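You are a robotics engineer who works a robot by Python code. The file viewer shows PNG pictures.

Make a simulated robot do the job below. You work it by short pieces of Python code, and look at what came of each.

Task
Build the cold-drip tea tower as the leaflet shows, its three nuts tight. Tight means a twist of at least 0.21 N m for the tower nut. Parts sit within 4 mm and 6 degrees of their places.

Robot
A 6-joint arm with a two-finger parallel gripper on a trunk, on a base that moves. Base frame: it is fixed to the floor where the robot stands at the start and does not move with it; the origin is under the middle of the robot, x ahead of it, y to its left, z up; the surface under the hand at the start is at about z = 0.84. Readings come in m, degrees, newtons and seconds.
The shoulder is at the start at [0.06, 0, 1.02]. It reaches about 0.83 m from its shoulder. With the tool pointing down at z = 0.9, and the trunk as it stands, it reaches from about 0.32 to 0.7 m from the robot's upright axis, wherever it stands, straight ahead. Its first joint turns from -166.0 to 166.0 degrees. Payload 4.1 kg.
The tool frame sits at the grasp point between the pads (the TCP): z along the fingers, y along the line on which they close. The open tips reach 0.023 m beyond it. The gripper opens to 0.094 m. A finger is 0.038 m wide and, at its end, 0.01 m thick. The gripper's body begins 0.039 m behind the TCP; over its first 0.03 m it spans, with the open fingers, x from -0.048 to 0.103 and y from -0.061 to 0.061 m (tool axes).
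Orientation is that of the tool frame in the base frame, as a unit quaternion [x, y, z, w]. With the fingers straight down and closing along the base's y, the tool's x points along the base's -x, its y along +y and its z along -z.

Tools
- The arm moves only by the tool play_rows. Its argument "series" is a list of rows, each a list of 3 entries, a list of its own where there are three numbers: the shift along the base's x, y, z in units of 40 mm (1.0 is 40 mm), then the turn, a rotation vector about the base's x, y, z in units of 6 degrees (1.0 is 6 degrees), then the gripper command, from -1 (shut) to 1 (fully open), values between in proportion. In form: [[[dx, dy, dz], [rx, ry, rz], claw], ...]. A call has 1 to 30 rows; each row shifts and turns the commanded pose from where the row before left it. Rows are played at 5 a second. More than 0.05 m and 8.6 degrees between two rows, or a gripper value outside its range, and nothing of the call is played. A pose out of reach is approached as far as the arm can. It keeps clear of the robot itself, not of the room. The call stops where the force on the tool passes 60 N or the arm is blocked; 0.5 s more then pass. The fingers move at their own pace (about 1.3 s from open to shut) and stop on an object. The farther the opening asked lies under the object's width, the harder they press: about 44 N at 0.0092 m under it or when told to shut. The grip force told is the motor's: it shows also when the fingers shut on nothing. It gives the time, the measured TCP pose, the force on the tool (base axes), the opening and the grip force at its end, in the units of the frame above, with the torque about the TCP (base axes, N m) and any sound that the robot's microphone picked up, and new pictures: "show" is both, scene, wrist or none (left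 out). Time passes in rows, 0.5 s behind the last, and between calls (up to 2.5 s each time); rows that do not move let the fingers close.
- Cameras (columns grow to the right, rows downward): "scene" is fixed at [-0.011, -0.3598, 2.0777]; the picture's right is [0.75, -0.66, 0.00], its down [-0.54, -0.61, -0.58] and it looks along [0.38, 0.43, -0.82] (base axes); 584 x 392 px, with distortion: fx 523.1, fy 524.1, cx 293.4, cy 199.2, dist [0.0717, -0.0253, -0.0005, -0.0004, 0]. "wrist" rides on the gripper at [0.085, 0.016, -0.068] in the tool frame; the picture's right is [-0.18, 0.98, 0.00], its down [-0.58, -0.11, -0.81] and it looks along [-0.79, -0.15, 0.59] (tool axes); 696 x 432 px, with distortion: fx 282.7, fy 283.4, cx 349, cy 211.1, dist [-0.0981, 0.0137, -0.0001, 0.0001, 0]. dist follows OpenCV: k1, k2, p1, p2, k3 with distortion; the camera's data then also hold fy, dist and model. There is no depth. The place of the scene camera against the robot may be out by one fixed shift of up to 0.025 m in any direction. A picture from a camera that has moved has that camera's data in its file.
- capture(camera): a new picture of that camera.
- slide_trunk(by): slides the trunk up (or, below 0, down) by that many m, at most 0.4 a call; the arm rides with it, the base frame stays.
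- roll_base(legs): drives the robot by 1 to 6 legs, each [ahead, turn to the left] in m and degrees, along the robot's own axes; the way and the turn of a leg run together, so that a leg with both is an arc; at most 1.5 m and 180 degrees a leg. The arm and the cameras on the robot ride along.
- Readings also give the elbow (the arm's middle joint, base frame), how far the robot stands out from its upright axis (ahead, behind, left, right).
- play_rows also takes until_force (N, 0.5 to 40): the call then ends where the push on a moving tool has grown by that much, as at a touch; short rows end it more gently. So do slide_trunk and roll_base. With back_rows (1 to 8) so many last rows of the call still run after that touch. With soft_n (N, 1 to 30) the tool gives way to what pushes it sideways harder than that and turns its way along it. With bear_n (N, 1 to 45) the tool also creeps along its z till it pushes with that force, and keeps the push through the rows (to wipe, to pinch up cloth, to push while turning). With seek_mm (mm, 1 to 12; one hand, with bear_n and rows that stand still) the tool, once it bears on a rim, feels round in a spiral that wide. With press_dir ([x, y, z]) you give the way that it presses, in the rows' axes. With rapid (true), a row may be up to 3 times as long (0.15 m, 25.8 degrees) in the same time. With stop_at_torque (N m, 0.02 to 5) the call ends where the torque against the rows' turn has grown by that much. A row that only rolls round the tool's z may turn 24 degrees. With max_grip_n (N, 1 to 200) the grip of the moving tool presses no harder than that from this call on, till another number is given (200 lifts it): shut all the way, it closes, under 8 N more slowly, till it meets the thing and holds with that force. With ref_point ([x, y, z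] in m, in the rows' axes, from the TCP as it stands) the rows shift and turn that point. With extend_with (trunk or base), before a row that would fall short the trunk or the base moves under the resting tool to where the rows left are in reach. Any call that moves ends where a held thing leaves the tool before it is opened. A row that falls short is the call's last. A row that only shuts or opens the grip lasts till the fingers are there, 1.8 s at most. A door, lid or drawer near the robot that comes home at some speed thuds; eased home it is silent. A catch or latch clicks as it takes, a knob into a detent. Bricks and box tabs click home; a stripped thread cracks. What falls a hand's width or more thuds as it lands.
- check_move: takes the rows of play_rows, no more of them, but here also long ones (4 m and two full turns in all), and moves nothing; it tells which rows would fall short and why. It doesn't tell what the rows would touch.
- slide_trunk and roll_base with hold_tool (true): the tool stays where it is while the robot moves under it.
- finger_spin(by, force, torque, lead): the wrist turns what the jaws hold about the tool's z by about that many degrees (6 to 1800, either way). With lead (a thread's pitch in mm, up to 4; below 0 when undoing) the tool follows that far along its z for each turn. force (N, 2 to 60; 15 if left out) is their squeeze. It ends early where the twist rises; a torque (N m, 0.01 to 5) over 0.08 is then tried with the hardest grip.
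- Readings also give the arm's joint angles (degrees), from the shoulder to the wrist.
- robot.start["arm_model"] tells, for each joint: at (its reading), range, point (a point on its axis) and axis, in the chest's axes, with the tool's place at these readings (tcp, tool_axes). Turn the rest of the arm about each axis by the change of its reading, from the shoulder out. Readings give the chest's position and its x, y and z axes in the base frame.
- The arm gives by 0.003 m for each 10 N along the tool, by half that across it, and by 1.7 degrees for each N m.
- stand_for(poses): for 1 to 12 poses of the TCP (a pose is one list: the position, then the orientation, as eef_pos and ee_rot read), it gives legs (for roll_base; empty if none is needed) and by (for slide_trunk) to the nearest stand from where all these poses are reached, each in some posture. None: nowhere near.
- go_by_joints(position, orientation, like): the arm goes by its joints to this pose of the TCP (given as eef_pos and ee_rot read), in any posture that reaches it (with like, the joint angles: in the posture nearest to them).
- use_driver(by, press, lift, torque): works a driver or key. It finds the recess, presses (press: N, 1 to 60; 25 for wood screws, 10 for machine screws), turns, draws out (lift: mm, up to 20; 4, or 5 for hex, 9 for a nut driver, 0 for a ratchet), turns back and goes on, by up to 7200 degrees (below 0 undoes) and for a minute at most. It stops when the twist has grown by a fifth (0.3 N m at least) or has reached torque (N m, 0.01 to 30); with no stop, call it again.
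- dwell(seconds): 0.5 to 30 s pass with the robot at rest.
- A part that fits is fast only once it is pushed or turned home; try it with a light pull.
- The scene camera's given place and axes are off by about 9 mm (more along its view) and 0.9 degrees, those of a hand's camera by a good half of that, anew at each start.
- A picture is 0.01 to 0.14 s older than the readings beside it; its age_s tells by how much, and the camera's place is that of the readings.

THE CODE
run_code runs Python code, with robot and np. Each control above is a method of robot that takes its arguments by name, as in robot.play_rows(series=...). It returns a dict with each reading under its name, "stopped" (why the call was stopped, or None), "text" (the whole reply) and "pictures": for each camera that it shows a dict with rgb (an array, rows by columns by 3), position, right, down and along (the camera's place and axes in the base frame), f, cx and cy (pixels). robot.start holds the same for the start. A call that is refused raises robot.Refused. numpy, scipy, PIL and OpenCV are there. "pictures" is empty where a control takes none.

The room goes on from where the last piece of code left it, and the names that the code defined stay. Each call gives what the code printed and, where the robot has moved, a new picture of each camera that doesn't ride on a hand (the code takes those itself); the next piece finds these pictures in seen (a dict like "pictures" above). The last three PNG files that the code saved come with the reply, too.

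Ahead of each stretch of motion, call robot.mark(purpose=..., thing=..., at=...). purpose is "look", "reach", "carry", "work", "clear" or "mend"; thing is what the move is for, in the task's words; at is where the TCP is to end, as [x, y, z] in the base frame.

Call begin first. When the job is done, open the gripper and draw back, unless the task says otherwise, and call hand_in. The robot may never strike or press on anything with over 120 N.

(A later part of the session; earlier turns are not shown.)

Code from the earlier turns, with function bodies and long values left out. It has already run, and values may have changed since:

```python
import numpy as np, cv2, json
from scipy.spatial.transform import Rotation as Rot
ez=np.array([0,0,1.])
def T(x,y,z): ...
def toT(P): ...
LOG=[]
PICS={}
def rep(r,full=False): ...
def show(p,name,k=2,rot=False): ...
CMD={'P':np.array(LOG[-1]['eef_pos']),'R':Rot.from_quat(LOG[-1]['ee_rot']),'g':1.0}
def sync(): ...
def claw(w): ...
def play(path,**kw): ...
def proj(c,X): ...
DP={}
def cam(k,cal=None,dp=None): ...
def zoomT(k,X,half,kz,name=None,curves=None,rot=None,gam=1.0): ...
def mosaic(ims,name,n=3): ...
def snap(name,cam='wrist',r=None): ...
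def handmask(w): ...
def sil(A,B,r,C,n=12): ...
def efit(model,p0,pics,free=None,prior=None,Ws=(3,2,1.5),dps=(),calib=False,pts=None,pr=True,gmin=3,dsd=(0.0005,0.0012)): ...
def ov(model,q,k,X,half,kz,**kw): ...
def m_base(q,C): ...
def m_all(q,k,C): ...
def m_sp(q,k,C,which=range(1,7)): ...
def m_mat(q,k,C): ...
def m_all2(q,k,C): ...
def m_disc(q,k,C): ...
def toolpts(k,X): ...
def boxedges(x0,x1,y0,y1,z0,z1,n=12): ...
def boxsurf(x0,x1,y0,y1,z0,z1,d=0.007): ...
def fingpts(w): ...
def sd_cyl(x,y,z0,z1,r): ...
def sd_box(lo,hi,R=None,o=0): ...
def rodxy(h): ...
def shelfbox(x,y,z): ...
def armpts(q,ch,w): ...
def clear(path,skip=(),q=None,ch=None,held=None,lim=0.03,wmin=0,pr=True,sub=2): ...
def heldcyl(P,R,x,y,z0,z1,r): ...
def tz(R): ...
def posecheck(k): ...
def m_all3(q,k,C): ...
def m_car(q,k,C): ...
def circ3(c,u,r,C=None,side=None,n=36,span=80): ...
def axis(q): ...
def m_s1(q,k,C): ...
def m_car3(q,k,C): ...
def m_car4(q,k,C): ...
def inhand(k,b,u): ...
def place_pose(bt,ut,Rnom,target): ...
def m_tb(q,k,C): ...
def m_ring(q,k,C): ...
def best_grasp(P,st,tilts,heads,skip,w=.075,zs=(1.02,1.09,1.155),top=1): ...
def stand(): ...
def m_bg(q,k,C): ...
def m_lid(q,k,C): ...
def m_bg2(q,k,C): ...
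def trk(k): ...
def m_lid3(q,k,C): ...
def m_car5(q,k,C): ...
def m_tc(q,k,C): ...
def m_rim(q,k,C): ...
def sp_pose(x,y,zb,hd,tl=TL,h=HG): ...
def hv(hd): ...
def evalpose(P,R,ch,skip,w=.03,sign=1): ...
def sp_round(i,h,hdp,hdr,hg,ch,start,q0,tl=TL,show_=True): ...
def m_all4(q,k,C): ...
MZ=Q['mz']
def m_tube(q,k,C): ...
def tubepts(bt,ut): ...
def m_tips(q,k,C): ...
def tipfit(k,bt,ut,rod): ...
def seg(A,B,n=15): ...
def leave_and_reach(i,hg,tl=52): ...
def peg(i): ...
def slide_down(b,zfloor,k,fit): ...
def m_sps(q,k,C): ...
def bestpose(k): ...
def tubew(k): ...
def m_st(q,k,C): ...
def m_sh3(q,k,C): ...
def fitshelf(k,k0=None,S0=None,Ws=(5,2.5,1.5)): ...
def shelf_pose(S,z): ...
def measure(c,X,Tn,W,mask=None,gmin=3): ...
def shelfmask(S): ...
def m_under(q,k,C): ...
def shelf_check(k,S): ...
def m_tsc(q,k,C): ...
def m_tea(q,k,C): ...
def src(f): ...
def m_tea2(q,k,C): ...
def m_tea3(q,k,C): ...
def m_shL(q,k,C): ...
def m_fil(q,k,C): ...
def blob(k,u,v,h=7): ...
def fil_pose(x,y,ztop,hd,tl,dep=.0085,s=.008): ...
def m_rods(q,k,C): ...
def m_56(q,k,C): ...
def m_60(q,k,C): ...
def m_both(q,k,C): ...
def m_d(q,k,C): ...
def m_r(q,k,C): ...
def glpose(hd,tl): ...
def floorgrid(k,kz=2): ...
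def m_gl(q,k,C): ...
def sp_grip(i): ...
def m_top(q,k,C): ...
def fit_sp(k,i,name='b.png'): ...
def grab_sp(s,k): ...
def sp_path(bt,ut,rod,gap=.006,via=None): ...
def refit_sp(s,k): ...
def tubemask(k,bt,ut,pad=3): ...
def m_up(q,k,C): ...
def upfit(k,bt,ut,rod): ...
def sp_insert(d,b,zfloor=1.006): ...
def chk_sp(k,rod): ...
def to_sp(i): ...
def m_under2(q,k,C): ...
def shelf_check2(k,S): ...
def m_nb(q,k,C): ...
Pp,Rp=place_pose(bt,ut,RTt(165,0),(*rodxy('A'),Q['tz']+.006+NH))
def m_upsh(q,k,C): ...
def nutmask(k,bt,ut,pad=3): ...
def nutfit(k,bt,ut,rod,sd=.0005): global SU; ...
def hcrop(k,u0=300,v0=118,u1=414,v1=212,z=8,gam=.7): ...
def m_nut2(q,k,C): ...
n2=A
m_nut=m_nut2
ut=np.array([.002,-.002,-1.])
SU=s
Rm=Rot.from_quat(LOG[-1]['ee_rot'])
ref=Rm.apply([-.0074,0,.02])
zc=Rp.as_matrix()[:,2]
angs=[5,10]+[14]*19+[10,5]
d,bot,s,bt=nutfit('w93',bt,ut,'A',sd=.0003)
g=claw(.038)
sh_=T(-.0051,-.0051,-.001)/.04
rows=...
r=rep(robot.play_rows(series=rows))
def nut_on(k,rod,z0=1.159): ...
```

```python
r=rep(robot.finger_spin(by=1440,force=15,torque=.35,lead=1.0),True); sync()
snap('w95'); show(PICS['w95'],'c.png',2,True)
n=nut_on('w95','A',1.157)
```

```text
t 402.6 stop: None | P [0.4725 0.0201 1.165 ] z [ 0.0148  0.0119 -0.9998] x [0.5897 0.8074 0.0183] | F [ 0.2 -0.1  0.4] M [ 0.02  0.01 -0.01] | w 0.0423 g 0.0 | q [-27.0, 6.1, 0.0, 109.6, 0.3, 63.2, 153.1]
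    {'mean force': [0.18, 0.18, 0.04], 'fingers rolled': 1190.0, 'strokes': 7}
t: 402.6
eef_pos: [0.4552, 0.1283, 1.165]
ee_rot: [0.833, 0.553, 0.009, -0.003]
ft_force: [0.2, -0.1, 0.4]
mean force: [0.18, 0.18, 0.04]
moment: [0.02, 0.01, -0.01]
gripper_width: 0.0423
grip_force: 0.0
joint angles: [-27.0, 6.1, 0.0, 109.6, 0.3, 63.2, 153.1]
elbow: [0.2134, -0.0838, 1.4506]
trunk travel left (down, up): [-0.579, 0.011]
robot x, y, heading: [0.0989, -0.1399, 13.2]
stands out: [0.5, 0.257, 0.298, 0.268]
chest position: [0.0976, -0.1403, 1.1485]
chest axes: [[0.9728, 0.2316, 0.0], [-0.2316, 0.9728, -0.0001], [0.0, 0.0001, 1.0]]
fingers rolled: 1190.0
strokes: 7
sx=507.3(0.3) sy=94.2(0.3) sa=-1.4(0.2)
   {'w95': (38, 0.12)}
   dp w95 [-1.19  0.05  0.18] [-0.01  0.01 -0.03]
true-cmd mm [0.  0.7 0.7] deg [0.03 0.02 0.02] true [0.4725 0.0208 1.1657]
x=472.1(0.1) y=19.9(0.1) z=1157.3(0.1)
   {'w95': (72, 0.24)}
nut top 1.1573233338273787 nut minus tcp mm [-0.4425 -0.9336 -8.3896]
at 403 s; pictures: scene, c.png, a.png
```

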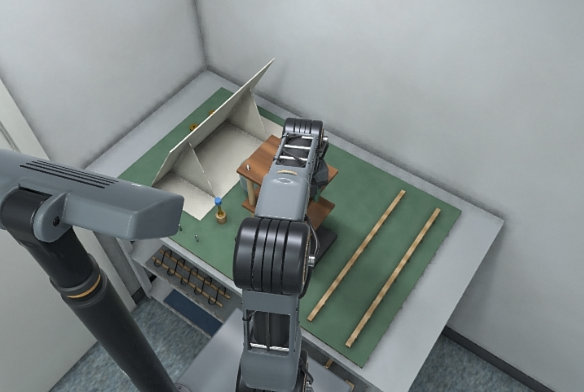

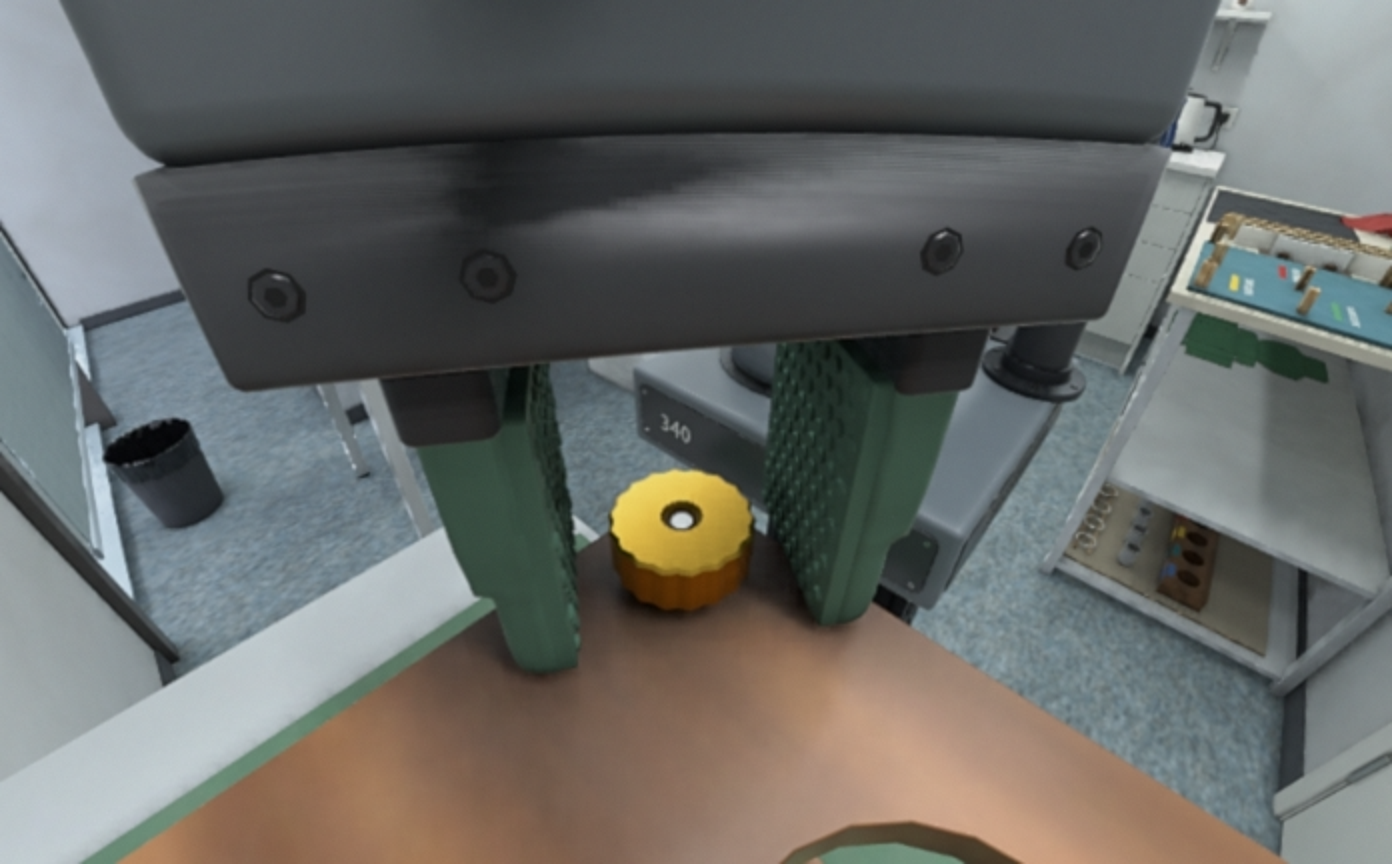

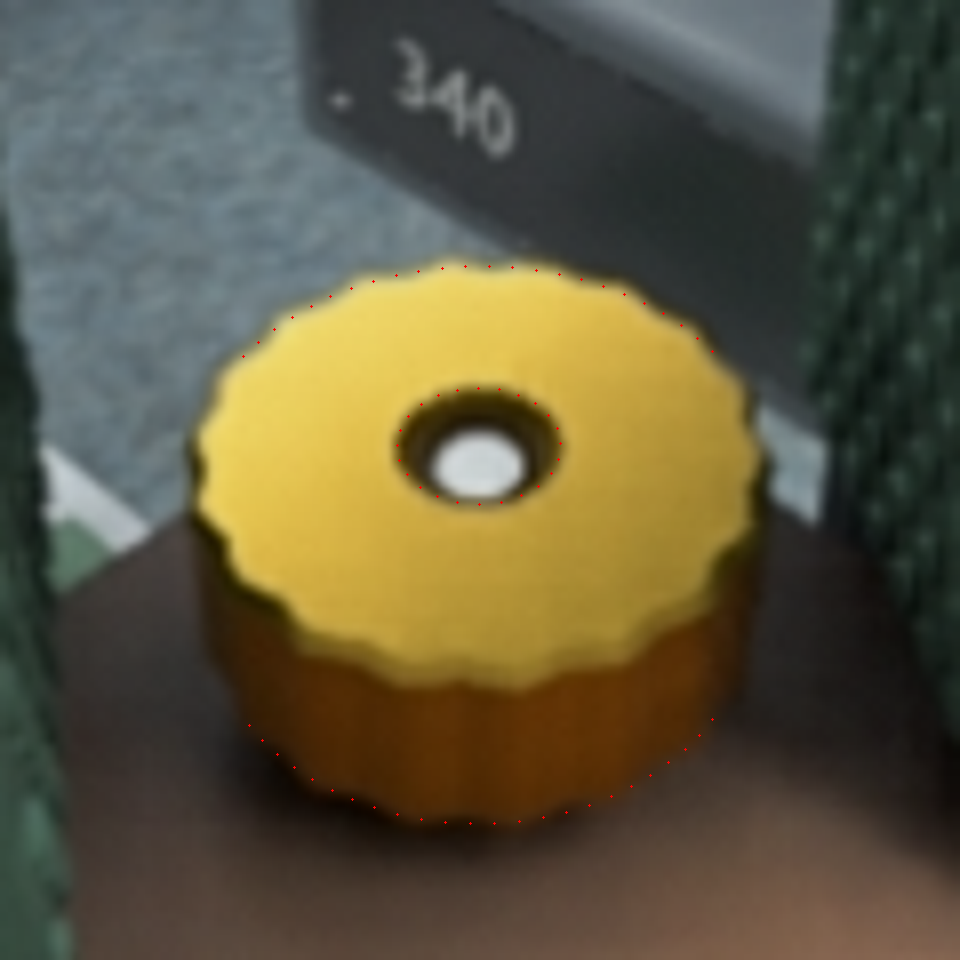

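```python
def roll_rows(total,step,axis_,g):
    n=max(1,int(np.ceil(abs(total)/step))); w=np.ones(n+ (1 if n>2 else 0)); 
    if n>2: w[0]=w[-1]=.5
    return [[[0,0,0],(np.array(axis_)*total*x/w.sum()/6).tolist(),g] for x in w]
DN=np.array([0,0,-1.])
zt=tz(CMD['R']); lean=np.degrees(Rot.align_vectors([DN],[zt])[0].as_rotvec())*.8; g=claw(.036)
rows=[[(T(-.0004,-.0008,.0025)/.04).tolist(),(lean/6).tolist(),g]]+roll_rows(-200,23,DN,g)
try: r=rep(robot.play_rows(series=rows))
except robot.Refused as e: print(e)
sync(); CMD['g']=g
r=play([(CMD['P'],CMD['R'],-1.0)]*2,max_grip_n=45); sync()
r=rep(robot.play_rows(series=roll_rows(190,7,DN,-1.),stop_at_torque=.3)); sync(); print(r['text'][-300:])
```

```text
t 405.3 stop: None | P [0.4721 0.0196 1.1683] z [ 0.  0. -1.] x [-0.2711 -0.9625  0.    ] | F [-0.5 -0.3 -0.2] M [-0.02  0.05 -0.04] | w 0.0362 g 0.1 | q [-27.1, 6.4, 0.0, 108.7, -0.2, 64.9, -47.0]
    {"joints allow a turn about the tool's z of": [220.0, -120.0]}
t 406.4 stop: None | P [0.4719 0.0198 1.1683] z [ 0.  0. -1.] x [-0.2711 -0.9625  0.    ] | F [-0.6 -0.1  0.2] M [-0.   -0.01 -0.02] | w 0.026 g 44.3 | q [-27.1, 6.4, 0.0, 108.7, -0.2, 64.9, -47.0]
    {'mean force': [-0.25, -0.01, -0.19], "joints allow a turn about the tool's z of": [220.0, -120.0]}
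    err mm [-0.2  0.1  0. ] deg [0. 0. 0.]
t 407.3 stop: stopped in row 3: the torque grew by the amount asked; the commanded pose is now the measured one | P [0.4719 0.0199 1.1683] z [ 0.001  -0.0018 -1.    ] x [-0.3252 -0.9457  0.0013] | F [ 0.3 -0.1 -0.8] M [0.09 0.04 0.11] | w 0.0255 g 44.1 | q [-27.1, 6.4, 0.0, 108.7, -0.1, 64.9, -43.6]
    {"joints allow a turn about the tool's z of": [210.0, -120.0], 'stopped in row 3': 'the torque grew by the amount asked; the commanded pose is now the measured one'}
y, heading: [0.0989, -0.1399, 13.2]
stands out: [0.463, 0.257, 0.298, 0.268]
chest position: [0.0977, -0.1403, 1.1485]
chest axes: [[0.9728, 0.2315, 0.0], [-0.2315, 0.9728, -0.0001], [0.0, 0.0001, 1.0]]
stopped in row 3: the torque grew by the amount asked; the commanded pose is now the measured one
at 407 s; pictures: scene
```

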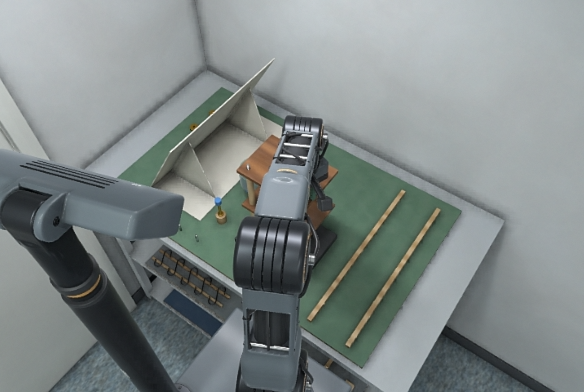

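```python
r=rep(robot.play_rows(series=[[[0,0,0],(DN*.5/6).tolist(),-1.]]*2+[[[0,0,0],[0,0,0],-1.]]*2)); print(r['moment'])
```

```text
t 408.2 stop: None | P [0.4719 0.0199 1.1683] z [-0.0008 -0.0027 -1.    ] x [-0.3358 -0.9419  0.0028] | F [-0.3  0.5  0. ] M [-0.12 -0.07  0.38] | w 0.0255 g 44.0 | q [-27.1, 6.4, 0.0, 108.6, -0.1, 64.9, -43.2]
    {'mean force': [-0.17, -0.62, 0.18], "joints allow a turn about the tool's z of": [210.0, -130.0]}
[-0.1, -0.1, 0.38]
at 408 s; pictures: scene
```

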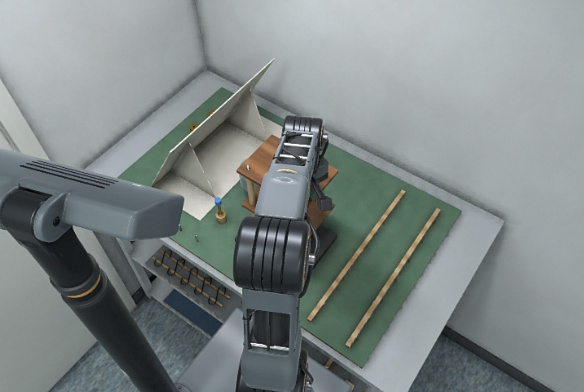

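```python
def m_nutS(q,k,C):
    b=np.array([q['x'],q['y'],q['z']]); return [circ3(b-.0004*ez,ez,.0134,C,'far',span=80,n=24),circ3(b-.011*ez,ez,.0134,C,'near',span=80,n=24)]+sil(b-.002*ez,b-.009*ez,.0134,C,4)
N1=efit(m_nutS,dict(x=.675,y=.569,z=.8645),['w39','w40','w3','s66','w79'],free=['x','y'],Ws=(3,2,1.5))
N2=efit(m_nutS,dict(x=.753,y=.558,z=.8645),['w39','w40','w3'],free=['x','y'],Ws=(3,2,1.5))
mosaic([ov(m_nutS,N,k,(N['x'],N['y'],.857),16,12) for N in (N1,N2) for k in ('w3','w39','w40','s66')],'a.png',4)
def m_wl(q,k,C):
    b=np.array([q['x'],q['y'],q['z']]); u=axis(q)  # b = top of the disc
    return [circ3(b,u,q['r'],C,'far',span=85,n=48),circ3(b-q['t']*u,u,q['r'],C,'near',span=75,n=48),circ3(b+q['hk']*u,u,q['rk'],C,'far',span=80,n=20),circ3(b,u,q['rk'],C,'near',span=70,n=16)]+sil(b+.002*u,b+(q['hk']-.002)*u,q['rk'],C,4)
WL=dict(x=.668,y=.147,z=.866,ax=0,ay=0,r=.047,t=.008,hk=.018,rk=.011)
mosaic([ov(m_wl,WL,k,(.668,.147,.868),h,z) for k,h,z in (('w53',150,2),('w54',150,2),('w73',50,6),('w74',60,5),('w23',75,4),('w38',75,4))],'b.png',3)
out=[]
for k in PICS:
    if k[0]!='w': continue
    c=cam(k)
    for nm,X in (('tank',(.597,.266,.89)),('valve',(.458,.279,.91)),('lid',(.668,.147,.87))):
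        d=T(*X)-c['position']
        if d@c['along']/np.linalg.norm(d)>.6:
            u,v=proj(c,T(*X))[0]
            if 20<u<676 and 20<v<412 and not handmask(PICS[k]['w'])[int(v),int(u)]: out.append((nm,round(float(np.linalg.norm(d)),2),k,round(float(toT(c['position'])[2]),2)))
for nm in ('tank','valve','lid'): print(nm,[o[1:] for o in sorted(out) if o[0]==nm][:14])
```

```text
x=673.8(0.2) y=569.0(0.1)
   {'w39': (30, 0.61), 'w40': (31, 0.21), 'w3': (13, 0.29), 's66': (32, 0.23), 'w79': (8, 0.66)}
x=754.3(0.3) y=559.1(0.1)
   {'w39': (32, 0.58), 'w40': (30, 0.29), 'w3': (19, 0.25)}
tank [(0.25, 'w38', 0.9), (0.26, 'w16', 0.95), (0.27, 'w13', 0.97), (0.27, 'w14', 0.96), (0.27, 'w15', 0.96), (0.27, 'w24', 1.01), (0.27, 'w25', 1.01), (0.29, 'w23', 1.03), (0.3, 'w52', 1.08), (0.33, 'w56', 1.13), (0.35, 'w55', 1.16), (0.36, 'w71', 1.07), (0.38, 'w82', 1.2), (0.4, 'w26', 1.06)]
valve [(0.22, 'w72', 1.04), (0.24, 'w71', 1.07), (0.26, 'w80', 1.03), (0.29, 'w40', 0.95), (0.3, 'w26', 1.06), (0.3, 'w27', 1.06), (0.32, 'w39', 0.99), (0.33, 'w35', 0.87), (0.35, 'w34', 0.89), (0.38, 'w29', 0.87), (0.4, 'w28', 0.89), (0.44, 'w3', 1.3), (0.45, 'w94', 1.23), (0.46, 'w91', 1.26)]
lid [(0.28, 'w13', 0.97), (0.28, 'w14', 0.96), (0.28, 'w15', 0.96), (0.28, 'w16', 0.95), (0.29, 'w24', 1.01), (0.29, 'w25', 1.01), (0.3, 'w38', 0.9), (0.31, 'w23', 1.03), (0.32, 'w33', 0.9), (0.33, 'w32', 0.91), (0.36, 'w10', 1.03), (0.37, 'w74', 1.19), (0.4, 'w8', 1.01), (0.4, 'w9', 1.01)]
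at 408 s; pictures: a.png, b.png
```

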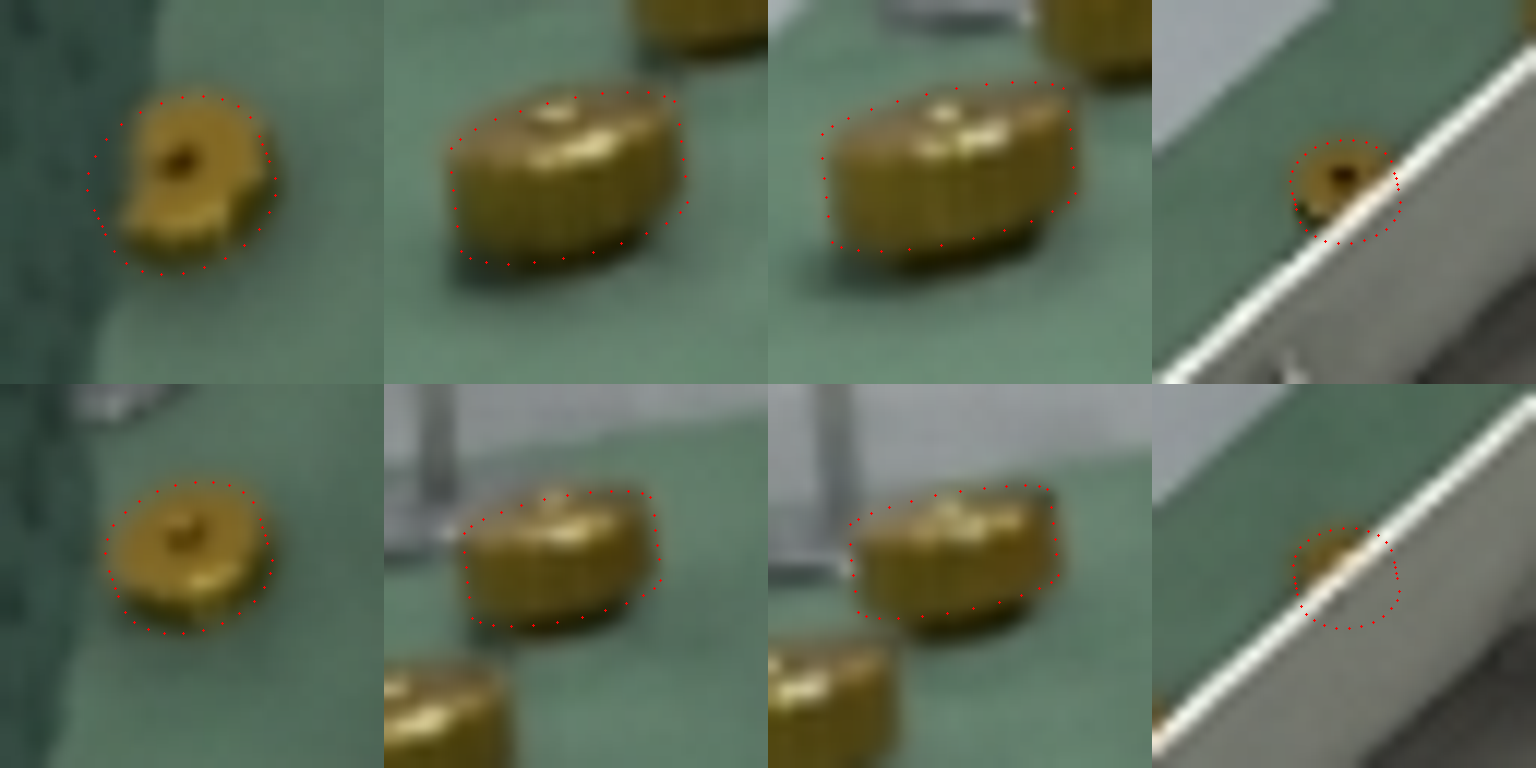

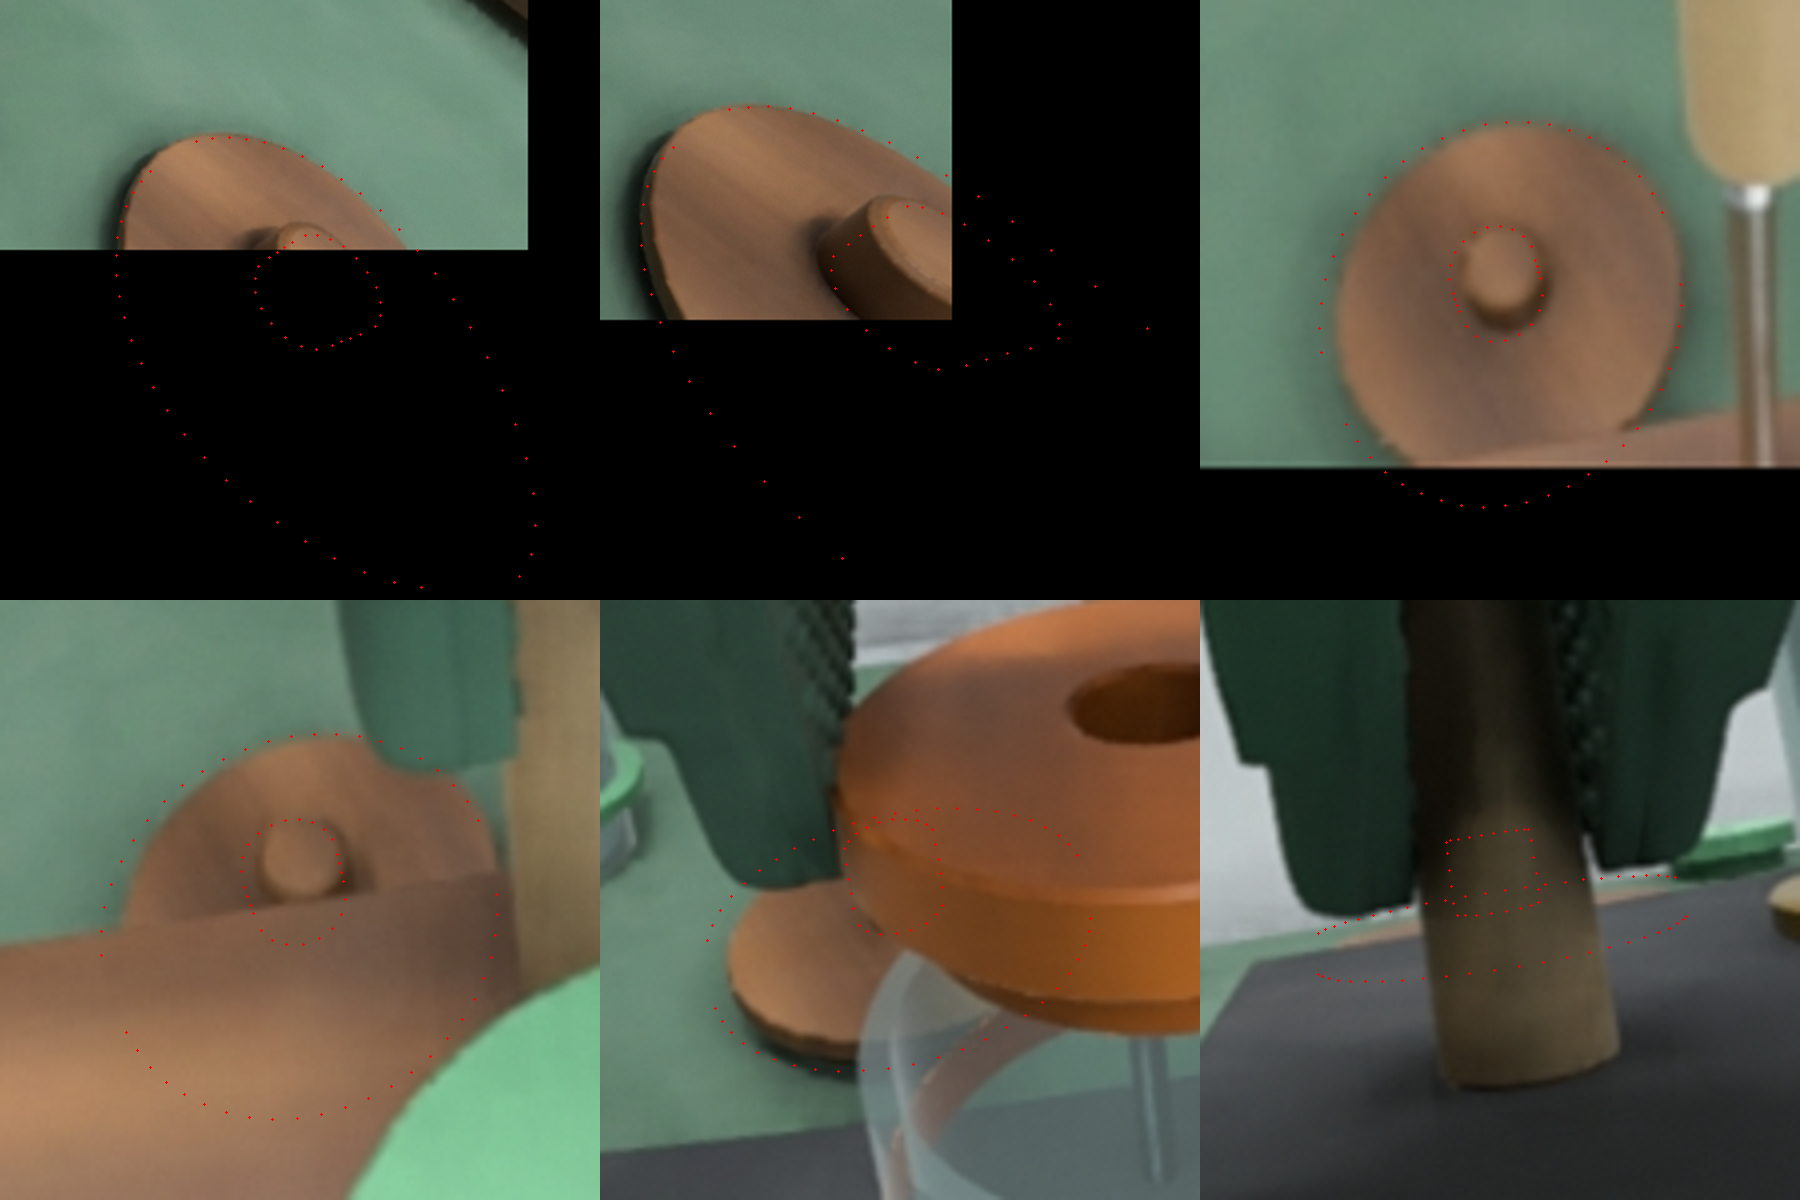

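```python
def m_wl0(q,k,C):
    cs=m_wl(q,k,C)
    return {'w53':[cs[0],cs[2]],'w54':[cs[0],cs[2],cs[1]],'w73':[cs[0],cs[2],cs[3]],'w74':[cs[2]]}.get(k,cs)
WL.update(x=.669,y=.1455,z=.864,r=.0435,t=.006,hk=.018,rk=.010)
WL=efit(m_wl0,WL,['w53','w54','w73','w74','w10'],free=['x','y','z','r','t','hk','rk'],Ws=(6,3,2,1.5))
mosaic([ov(m_wl,WL,k,(.668,.147,.868),h,z) for k,h,z in (('w53',150,2),('w54',150,2),('w73',50,6),('w10',60,5),('w8',60,5),('w33',60,5))],'a.png',3)
mosaic([zoomT(k,(.597,.266,.895),h,z) for k,h,z in (('w38',75,4),('w16',75,4),('w13',75,4),('w24',75,4),('w71',50,6),('w82',60,5))],'b.png',3)
mosaic([zoomT(k,(.458,.279,.90),h,z) for k,h,z in (('w40',75,4),('w26',75,4),('w39',60,5),('w35',60,5),('w80',75,4),('w79',60,5))],'c.png',3)
```

```text
x=671.6(0.1) y=144.8(0.0) z=862.8(0.1) r=45.3(0.1) t=1.3(0.2) hk=18.2(0.2) rk=10.8(0.1)
   {'w53': (17, 0.38), 'w54': (22, 0.26), 'w73': (42, 0.42), 'w74': (8, 0.26), 'w10': (67, 0.22)}
at 408 s; pictures: a.png, b.png, c.png
```

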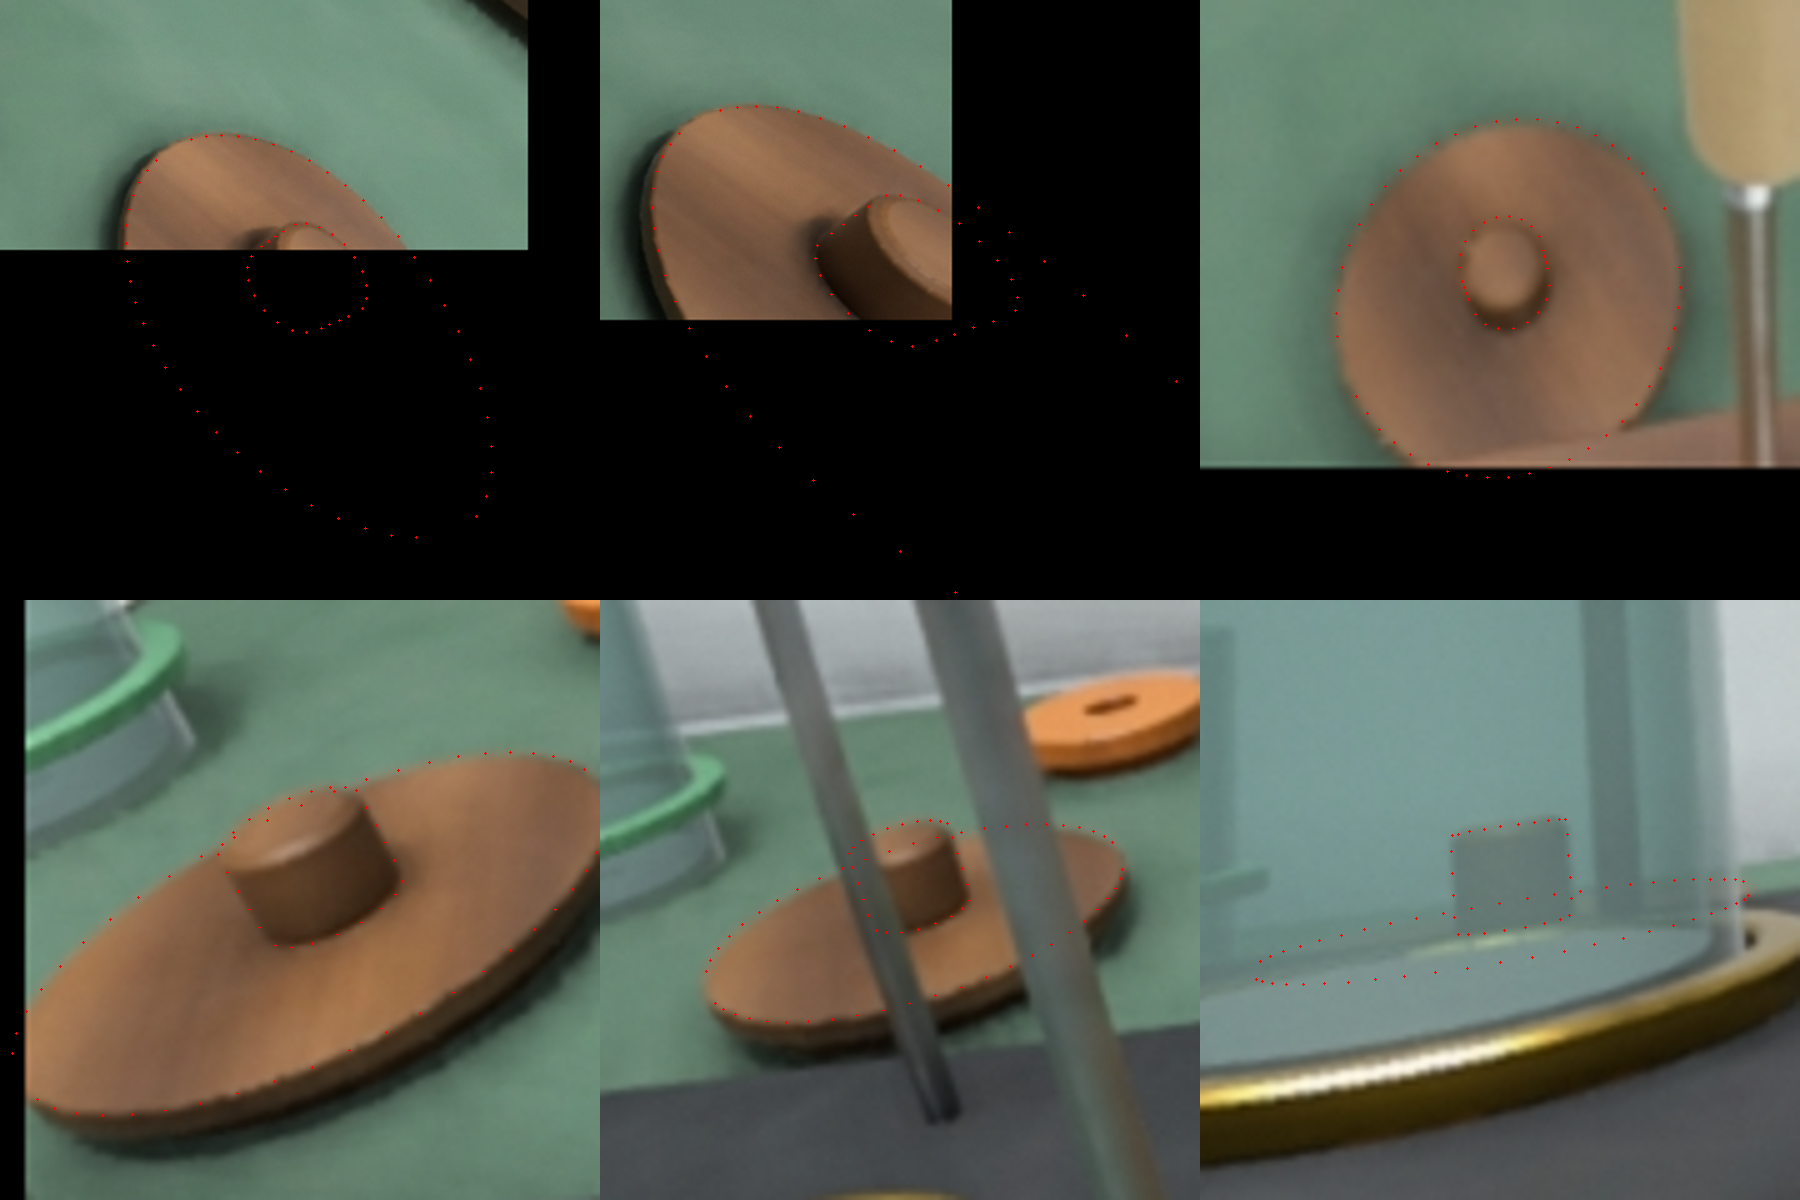

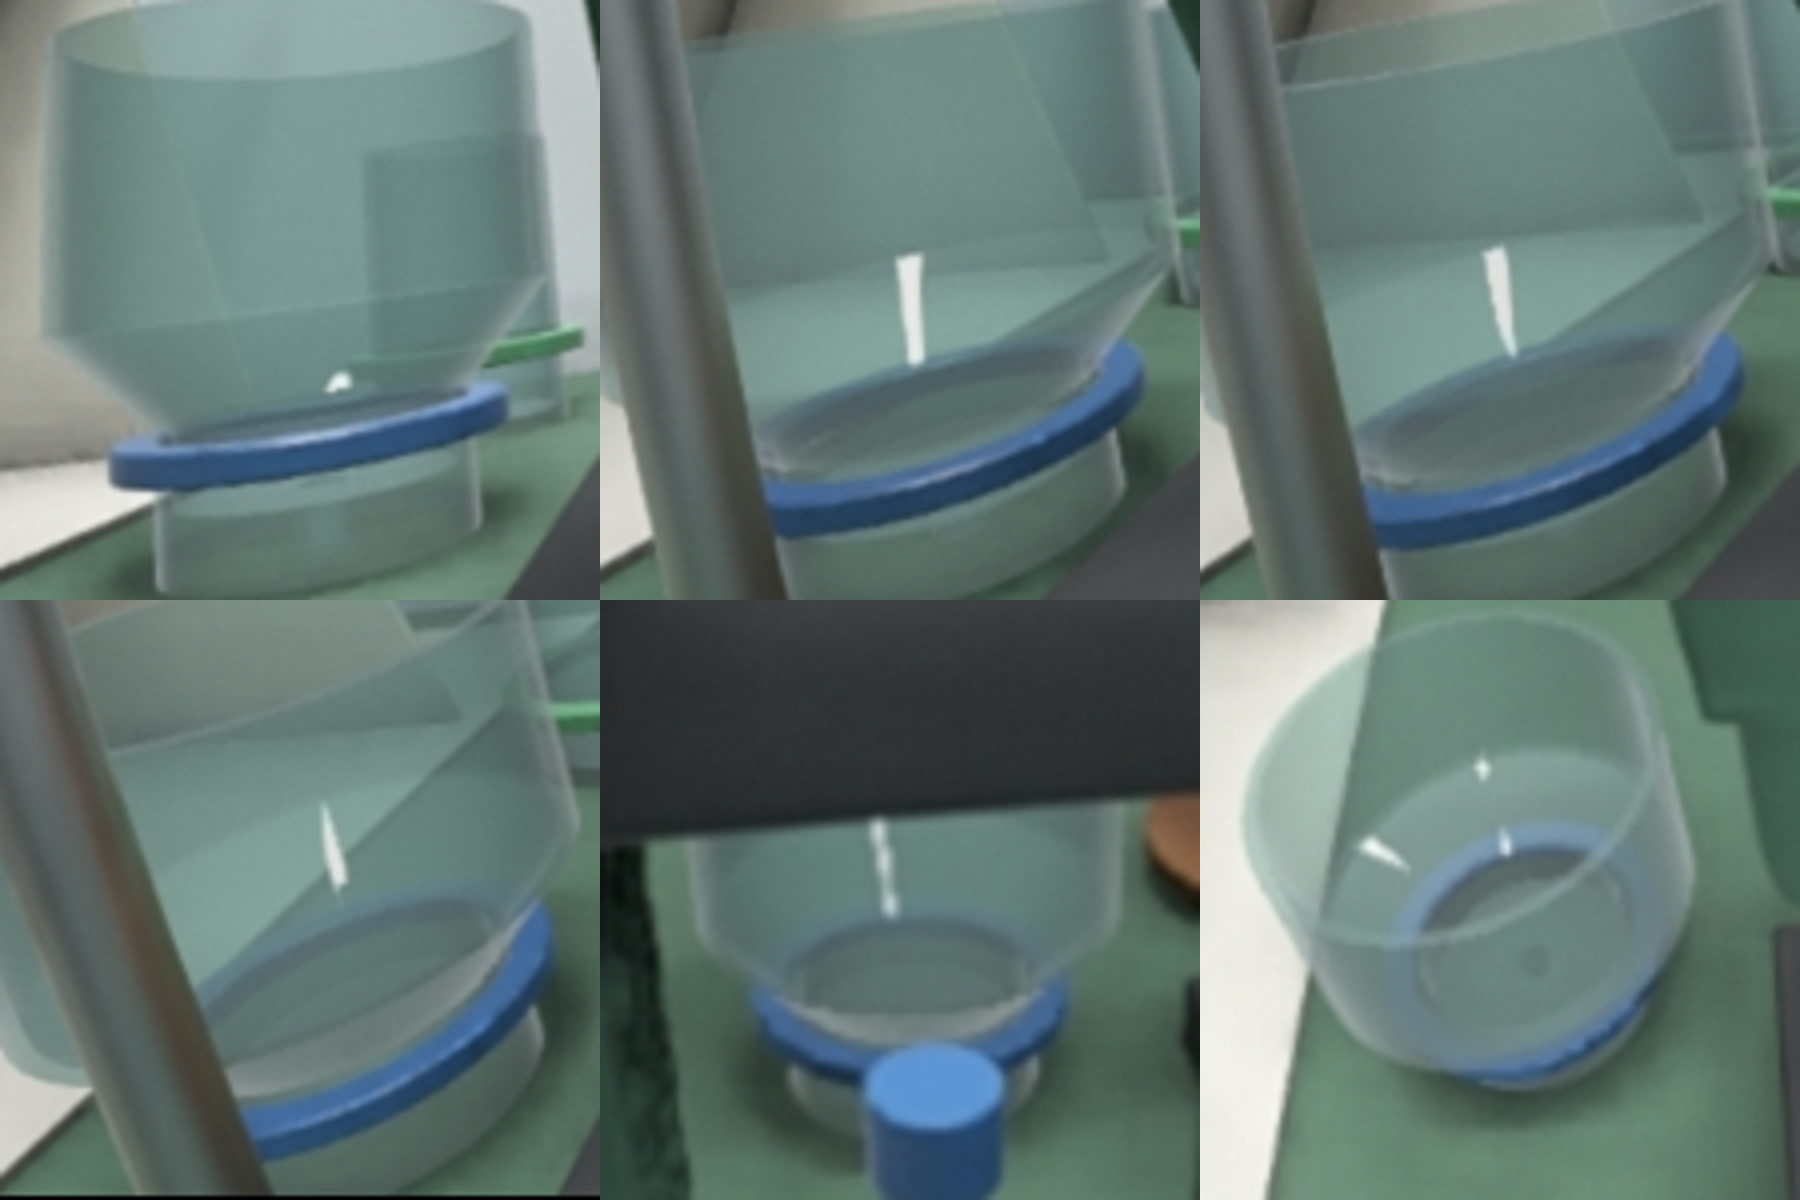

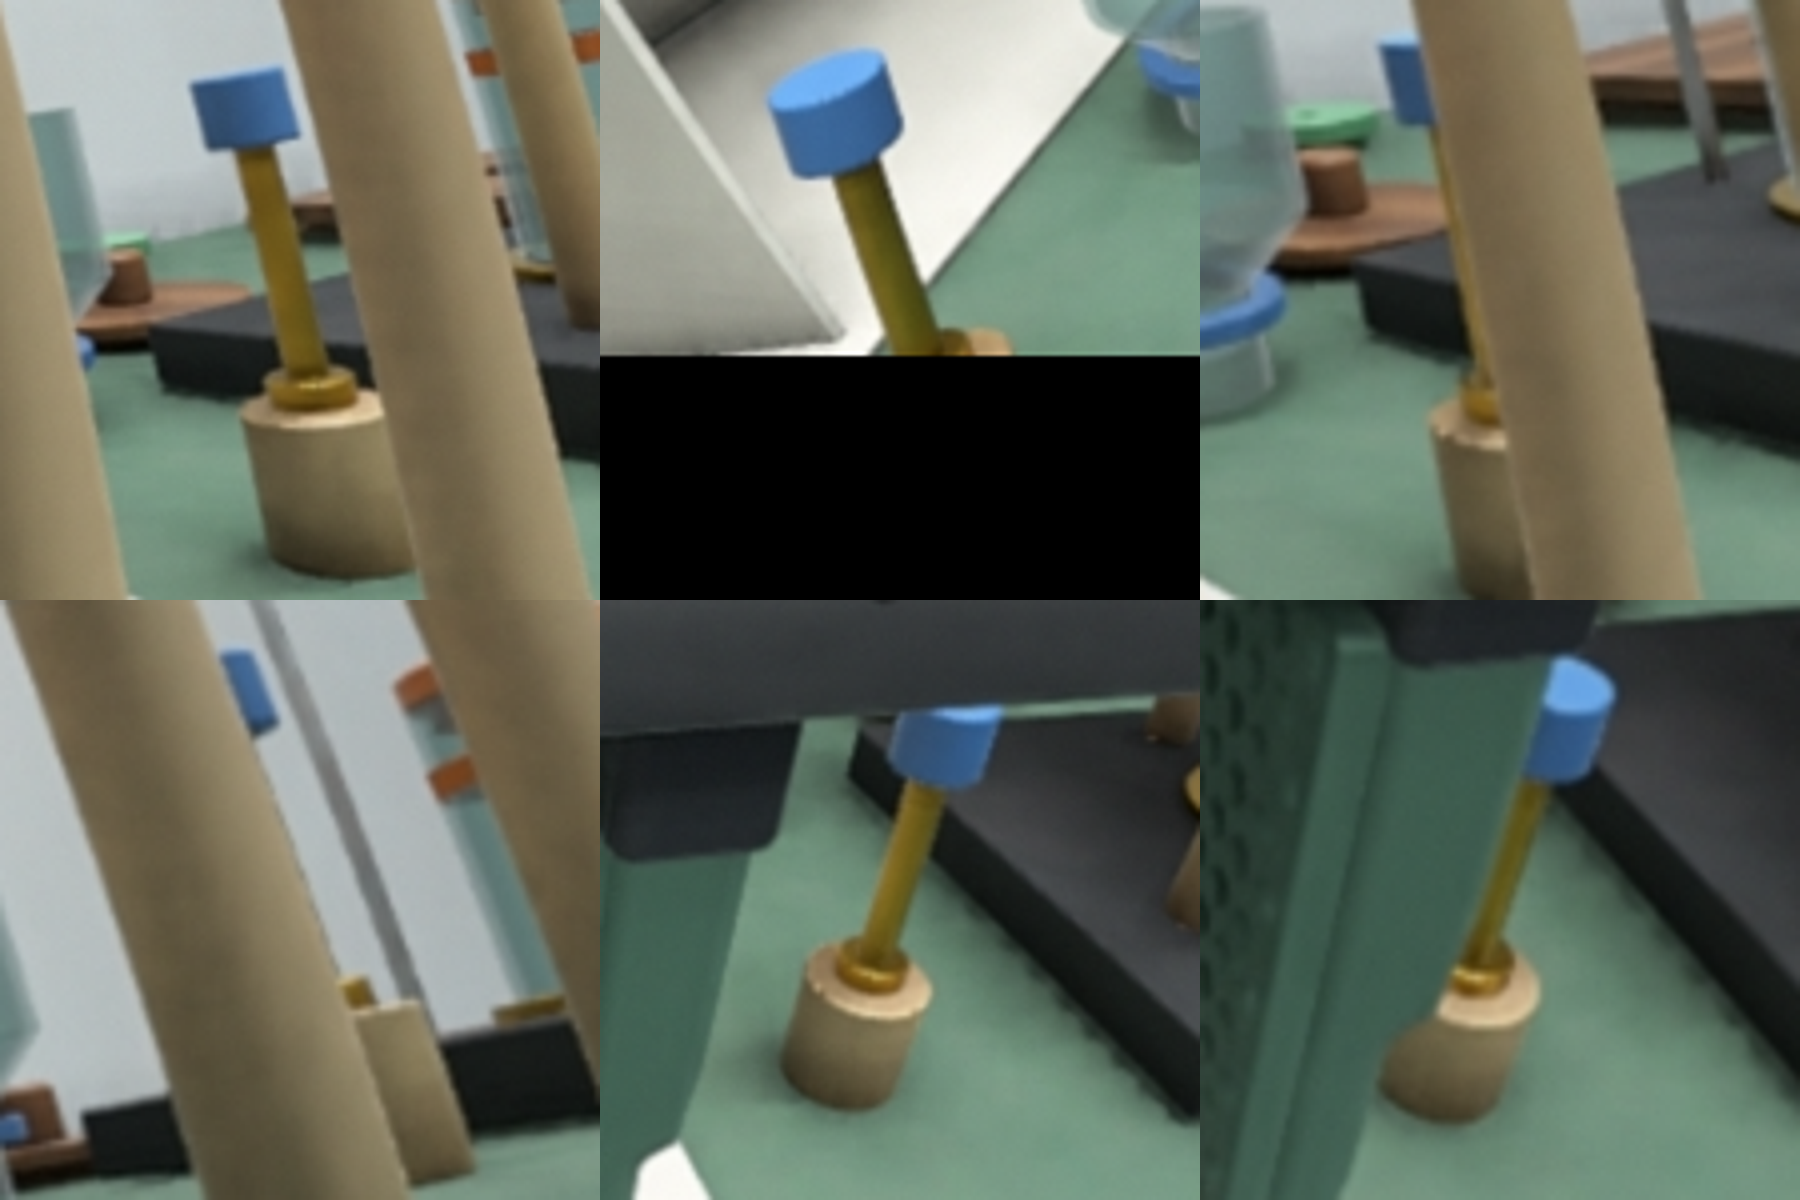

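```python
def m_tank(q,k,C):
    b=np.array([q['x'],q['y'],q['z']]); u=axis(q); P=lambda h:b+h*u   # b = bottom centre
    ab=(C-P(q['H']))@u>0; cs=[]
    cs+=sil(P(q['h1']+.004),P(q['H']-.003),q['R'],C,14)+[circ3(P(q['H']),u,q['R'],C,'far' if ab else 'near',span=65,n=40),circ3(P(q['H']),u,q['R'] if not ab else q['R']-q['wt'],C,'near' if ab else 'far',span=55,n=30)]
    if k not in('w81','w82','w77','w78','w74'): cs+=[circ3(P(q['f0']),u,q['rf'],C,'near',span=75,n=40),circ3(P(0),u,q['rb'],C,'near',span=70,n=30)]
    else: cs+=[circ3(P(q['f0']+q['ft']),u,q['rf'],C,'far',span=70,n=30)]
    if k in('w38','w16','w13'): cs+=sil(P(.003),P(q['f0']-.006),q['rb'],C,5)+sil(P(q['f0']+.001),P(q['f0']+q['ft']-.001),q['rf'],C,3)
    return cs
TK=dict(x=.597,y=.266,z=MZ,ax=0,ay=0,H=.092,h1=.046,R=.0425,wt=.0025,f0=.020,ft=.006,rf=.034,rb=.027)
TK=efit(m_tank,TK,['w38','w71','w82','w81','w13','w24'],free=['x','y','H','R','f0','rf','rb','ft'],Ws=(6,4,2.5,1.5),gmin=1.5)
mosaic([ov(m_tank,TK,k,(.597,.266,.895),h,z) for k,h,z in (('w38',100,3),('w13',100,3),('w24',100,3),('w71',50,6),('w82',60,5),('w81',50,6))],'a.png',3)
def m_valve(q,k,C):
    t=np.array([q['x'],q['y'],q['z']]); u=axis(q); P=lambda h:t-h*u   # t = top of the knob
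    ab=(C-t)@u>0
    return [circ3(t,u,q['rk'],C,'far' if ab else 'near',span=70,n=24),circ3(P(q['hk']),u,q['rk'],C,'near',span=75,n=24)]+sil(P(.002),P(q['hk']-.002),q['rk'],C,6)+sil(P(q['hk']+.012),P(q['hc']-.014),q['rs'],C,14)+[circ3(P(q['hc']),u,q['rc'],C,'near',span=70,n=16)]
VV=dict(x=.458,y=.279,z=.945,ax=0,ay=0,rk=.0095,hk=.014,rs=.004,hc=.067,rc=.009)
a=[ov(m_valve,VV,k,(.458,.279,.91),h,z) for k,h,z in (('w40',75,4),('w26',75,4),('w71',60,5))]
VV=efit(m_valve,VV,['w40','w26','w27','w71','w80'],free=['x','y','z','rk','hk','rs','hc','rc'],Ws=(8,5,2.5,1.5),gmin=2)
mosaic(a+[ov(m_valve,VV,k,(.458,.279,.91),h,z) for k,h,z in (('w40',75,4),('w26',75,4),('w80',75,4))],'b.png',3)
```

```text
x=598.7(0.1) y=264.7(0.0) H=96.5(0.0) R=44.3(0.0) f0=19.2(0.1) rf=33.6(0.1) rb=27.4(0.1) ft=-3.3(0.4)
   {'w38': (108, 0.36), 'w71': (33, 0.44), 'w82': (75, 0.38), 'w81': (71, 0.33), 'w13': (104, 0.33), 'w24': (86, 0.36)}
x=459.1(0.0) y=279.4(0.0) z=946.9(0.1) rk=8.8(0.0) hk=15.2(0.1) rs=3.8(0.0) hc=68.2(0.2) rc=7.8(0.2)
   {'w40': (65, 0.27), 'w26': (63, 0.11), 'w27': (61, 0.08), 'w71': (69, 0.41), 'w80': (53, 0.36)}
at 408 s; pictures: a.png, b.png
```

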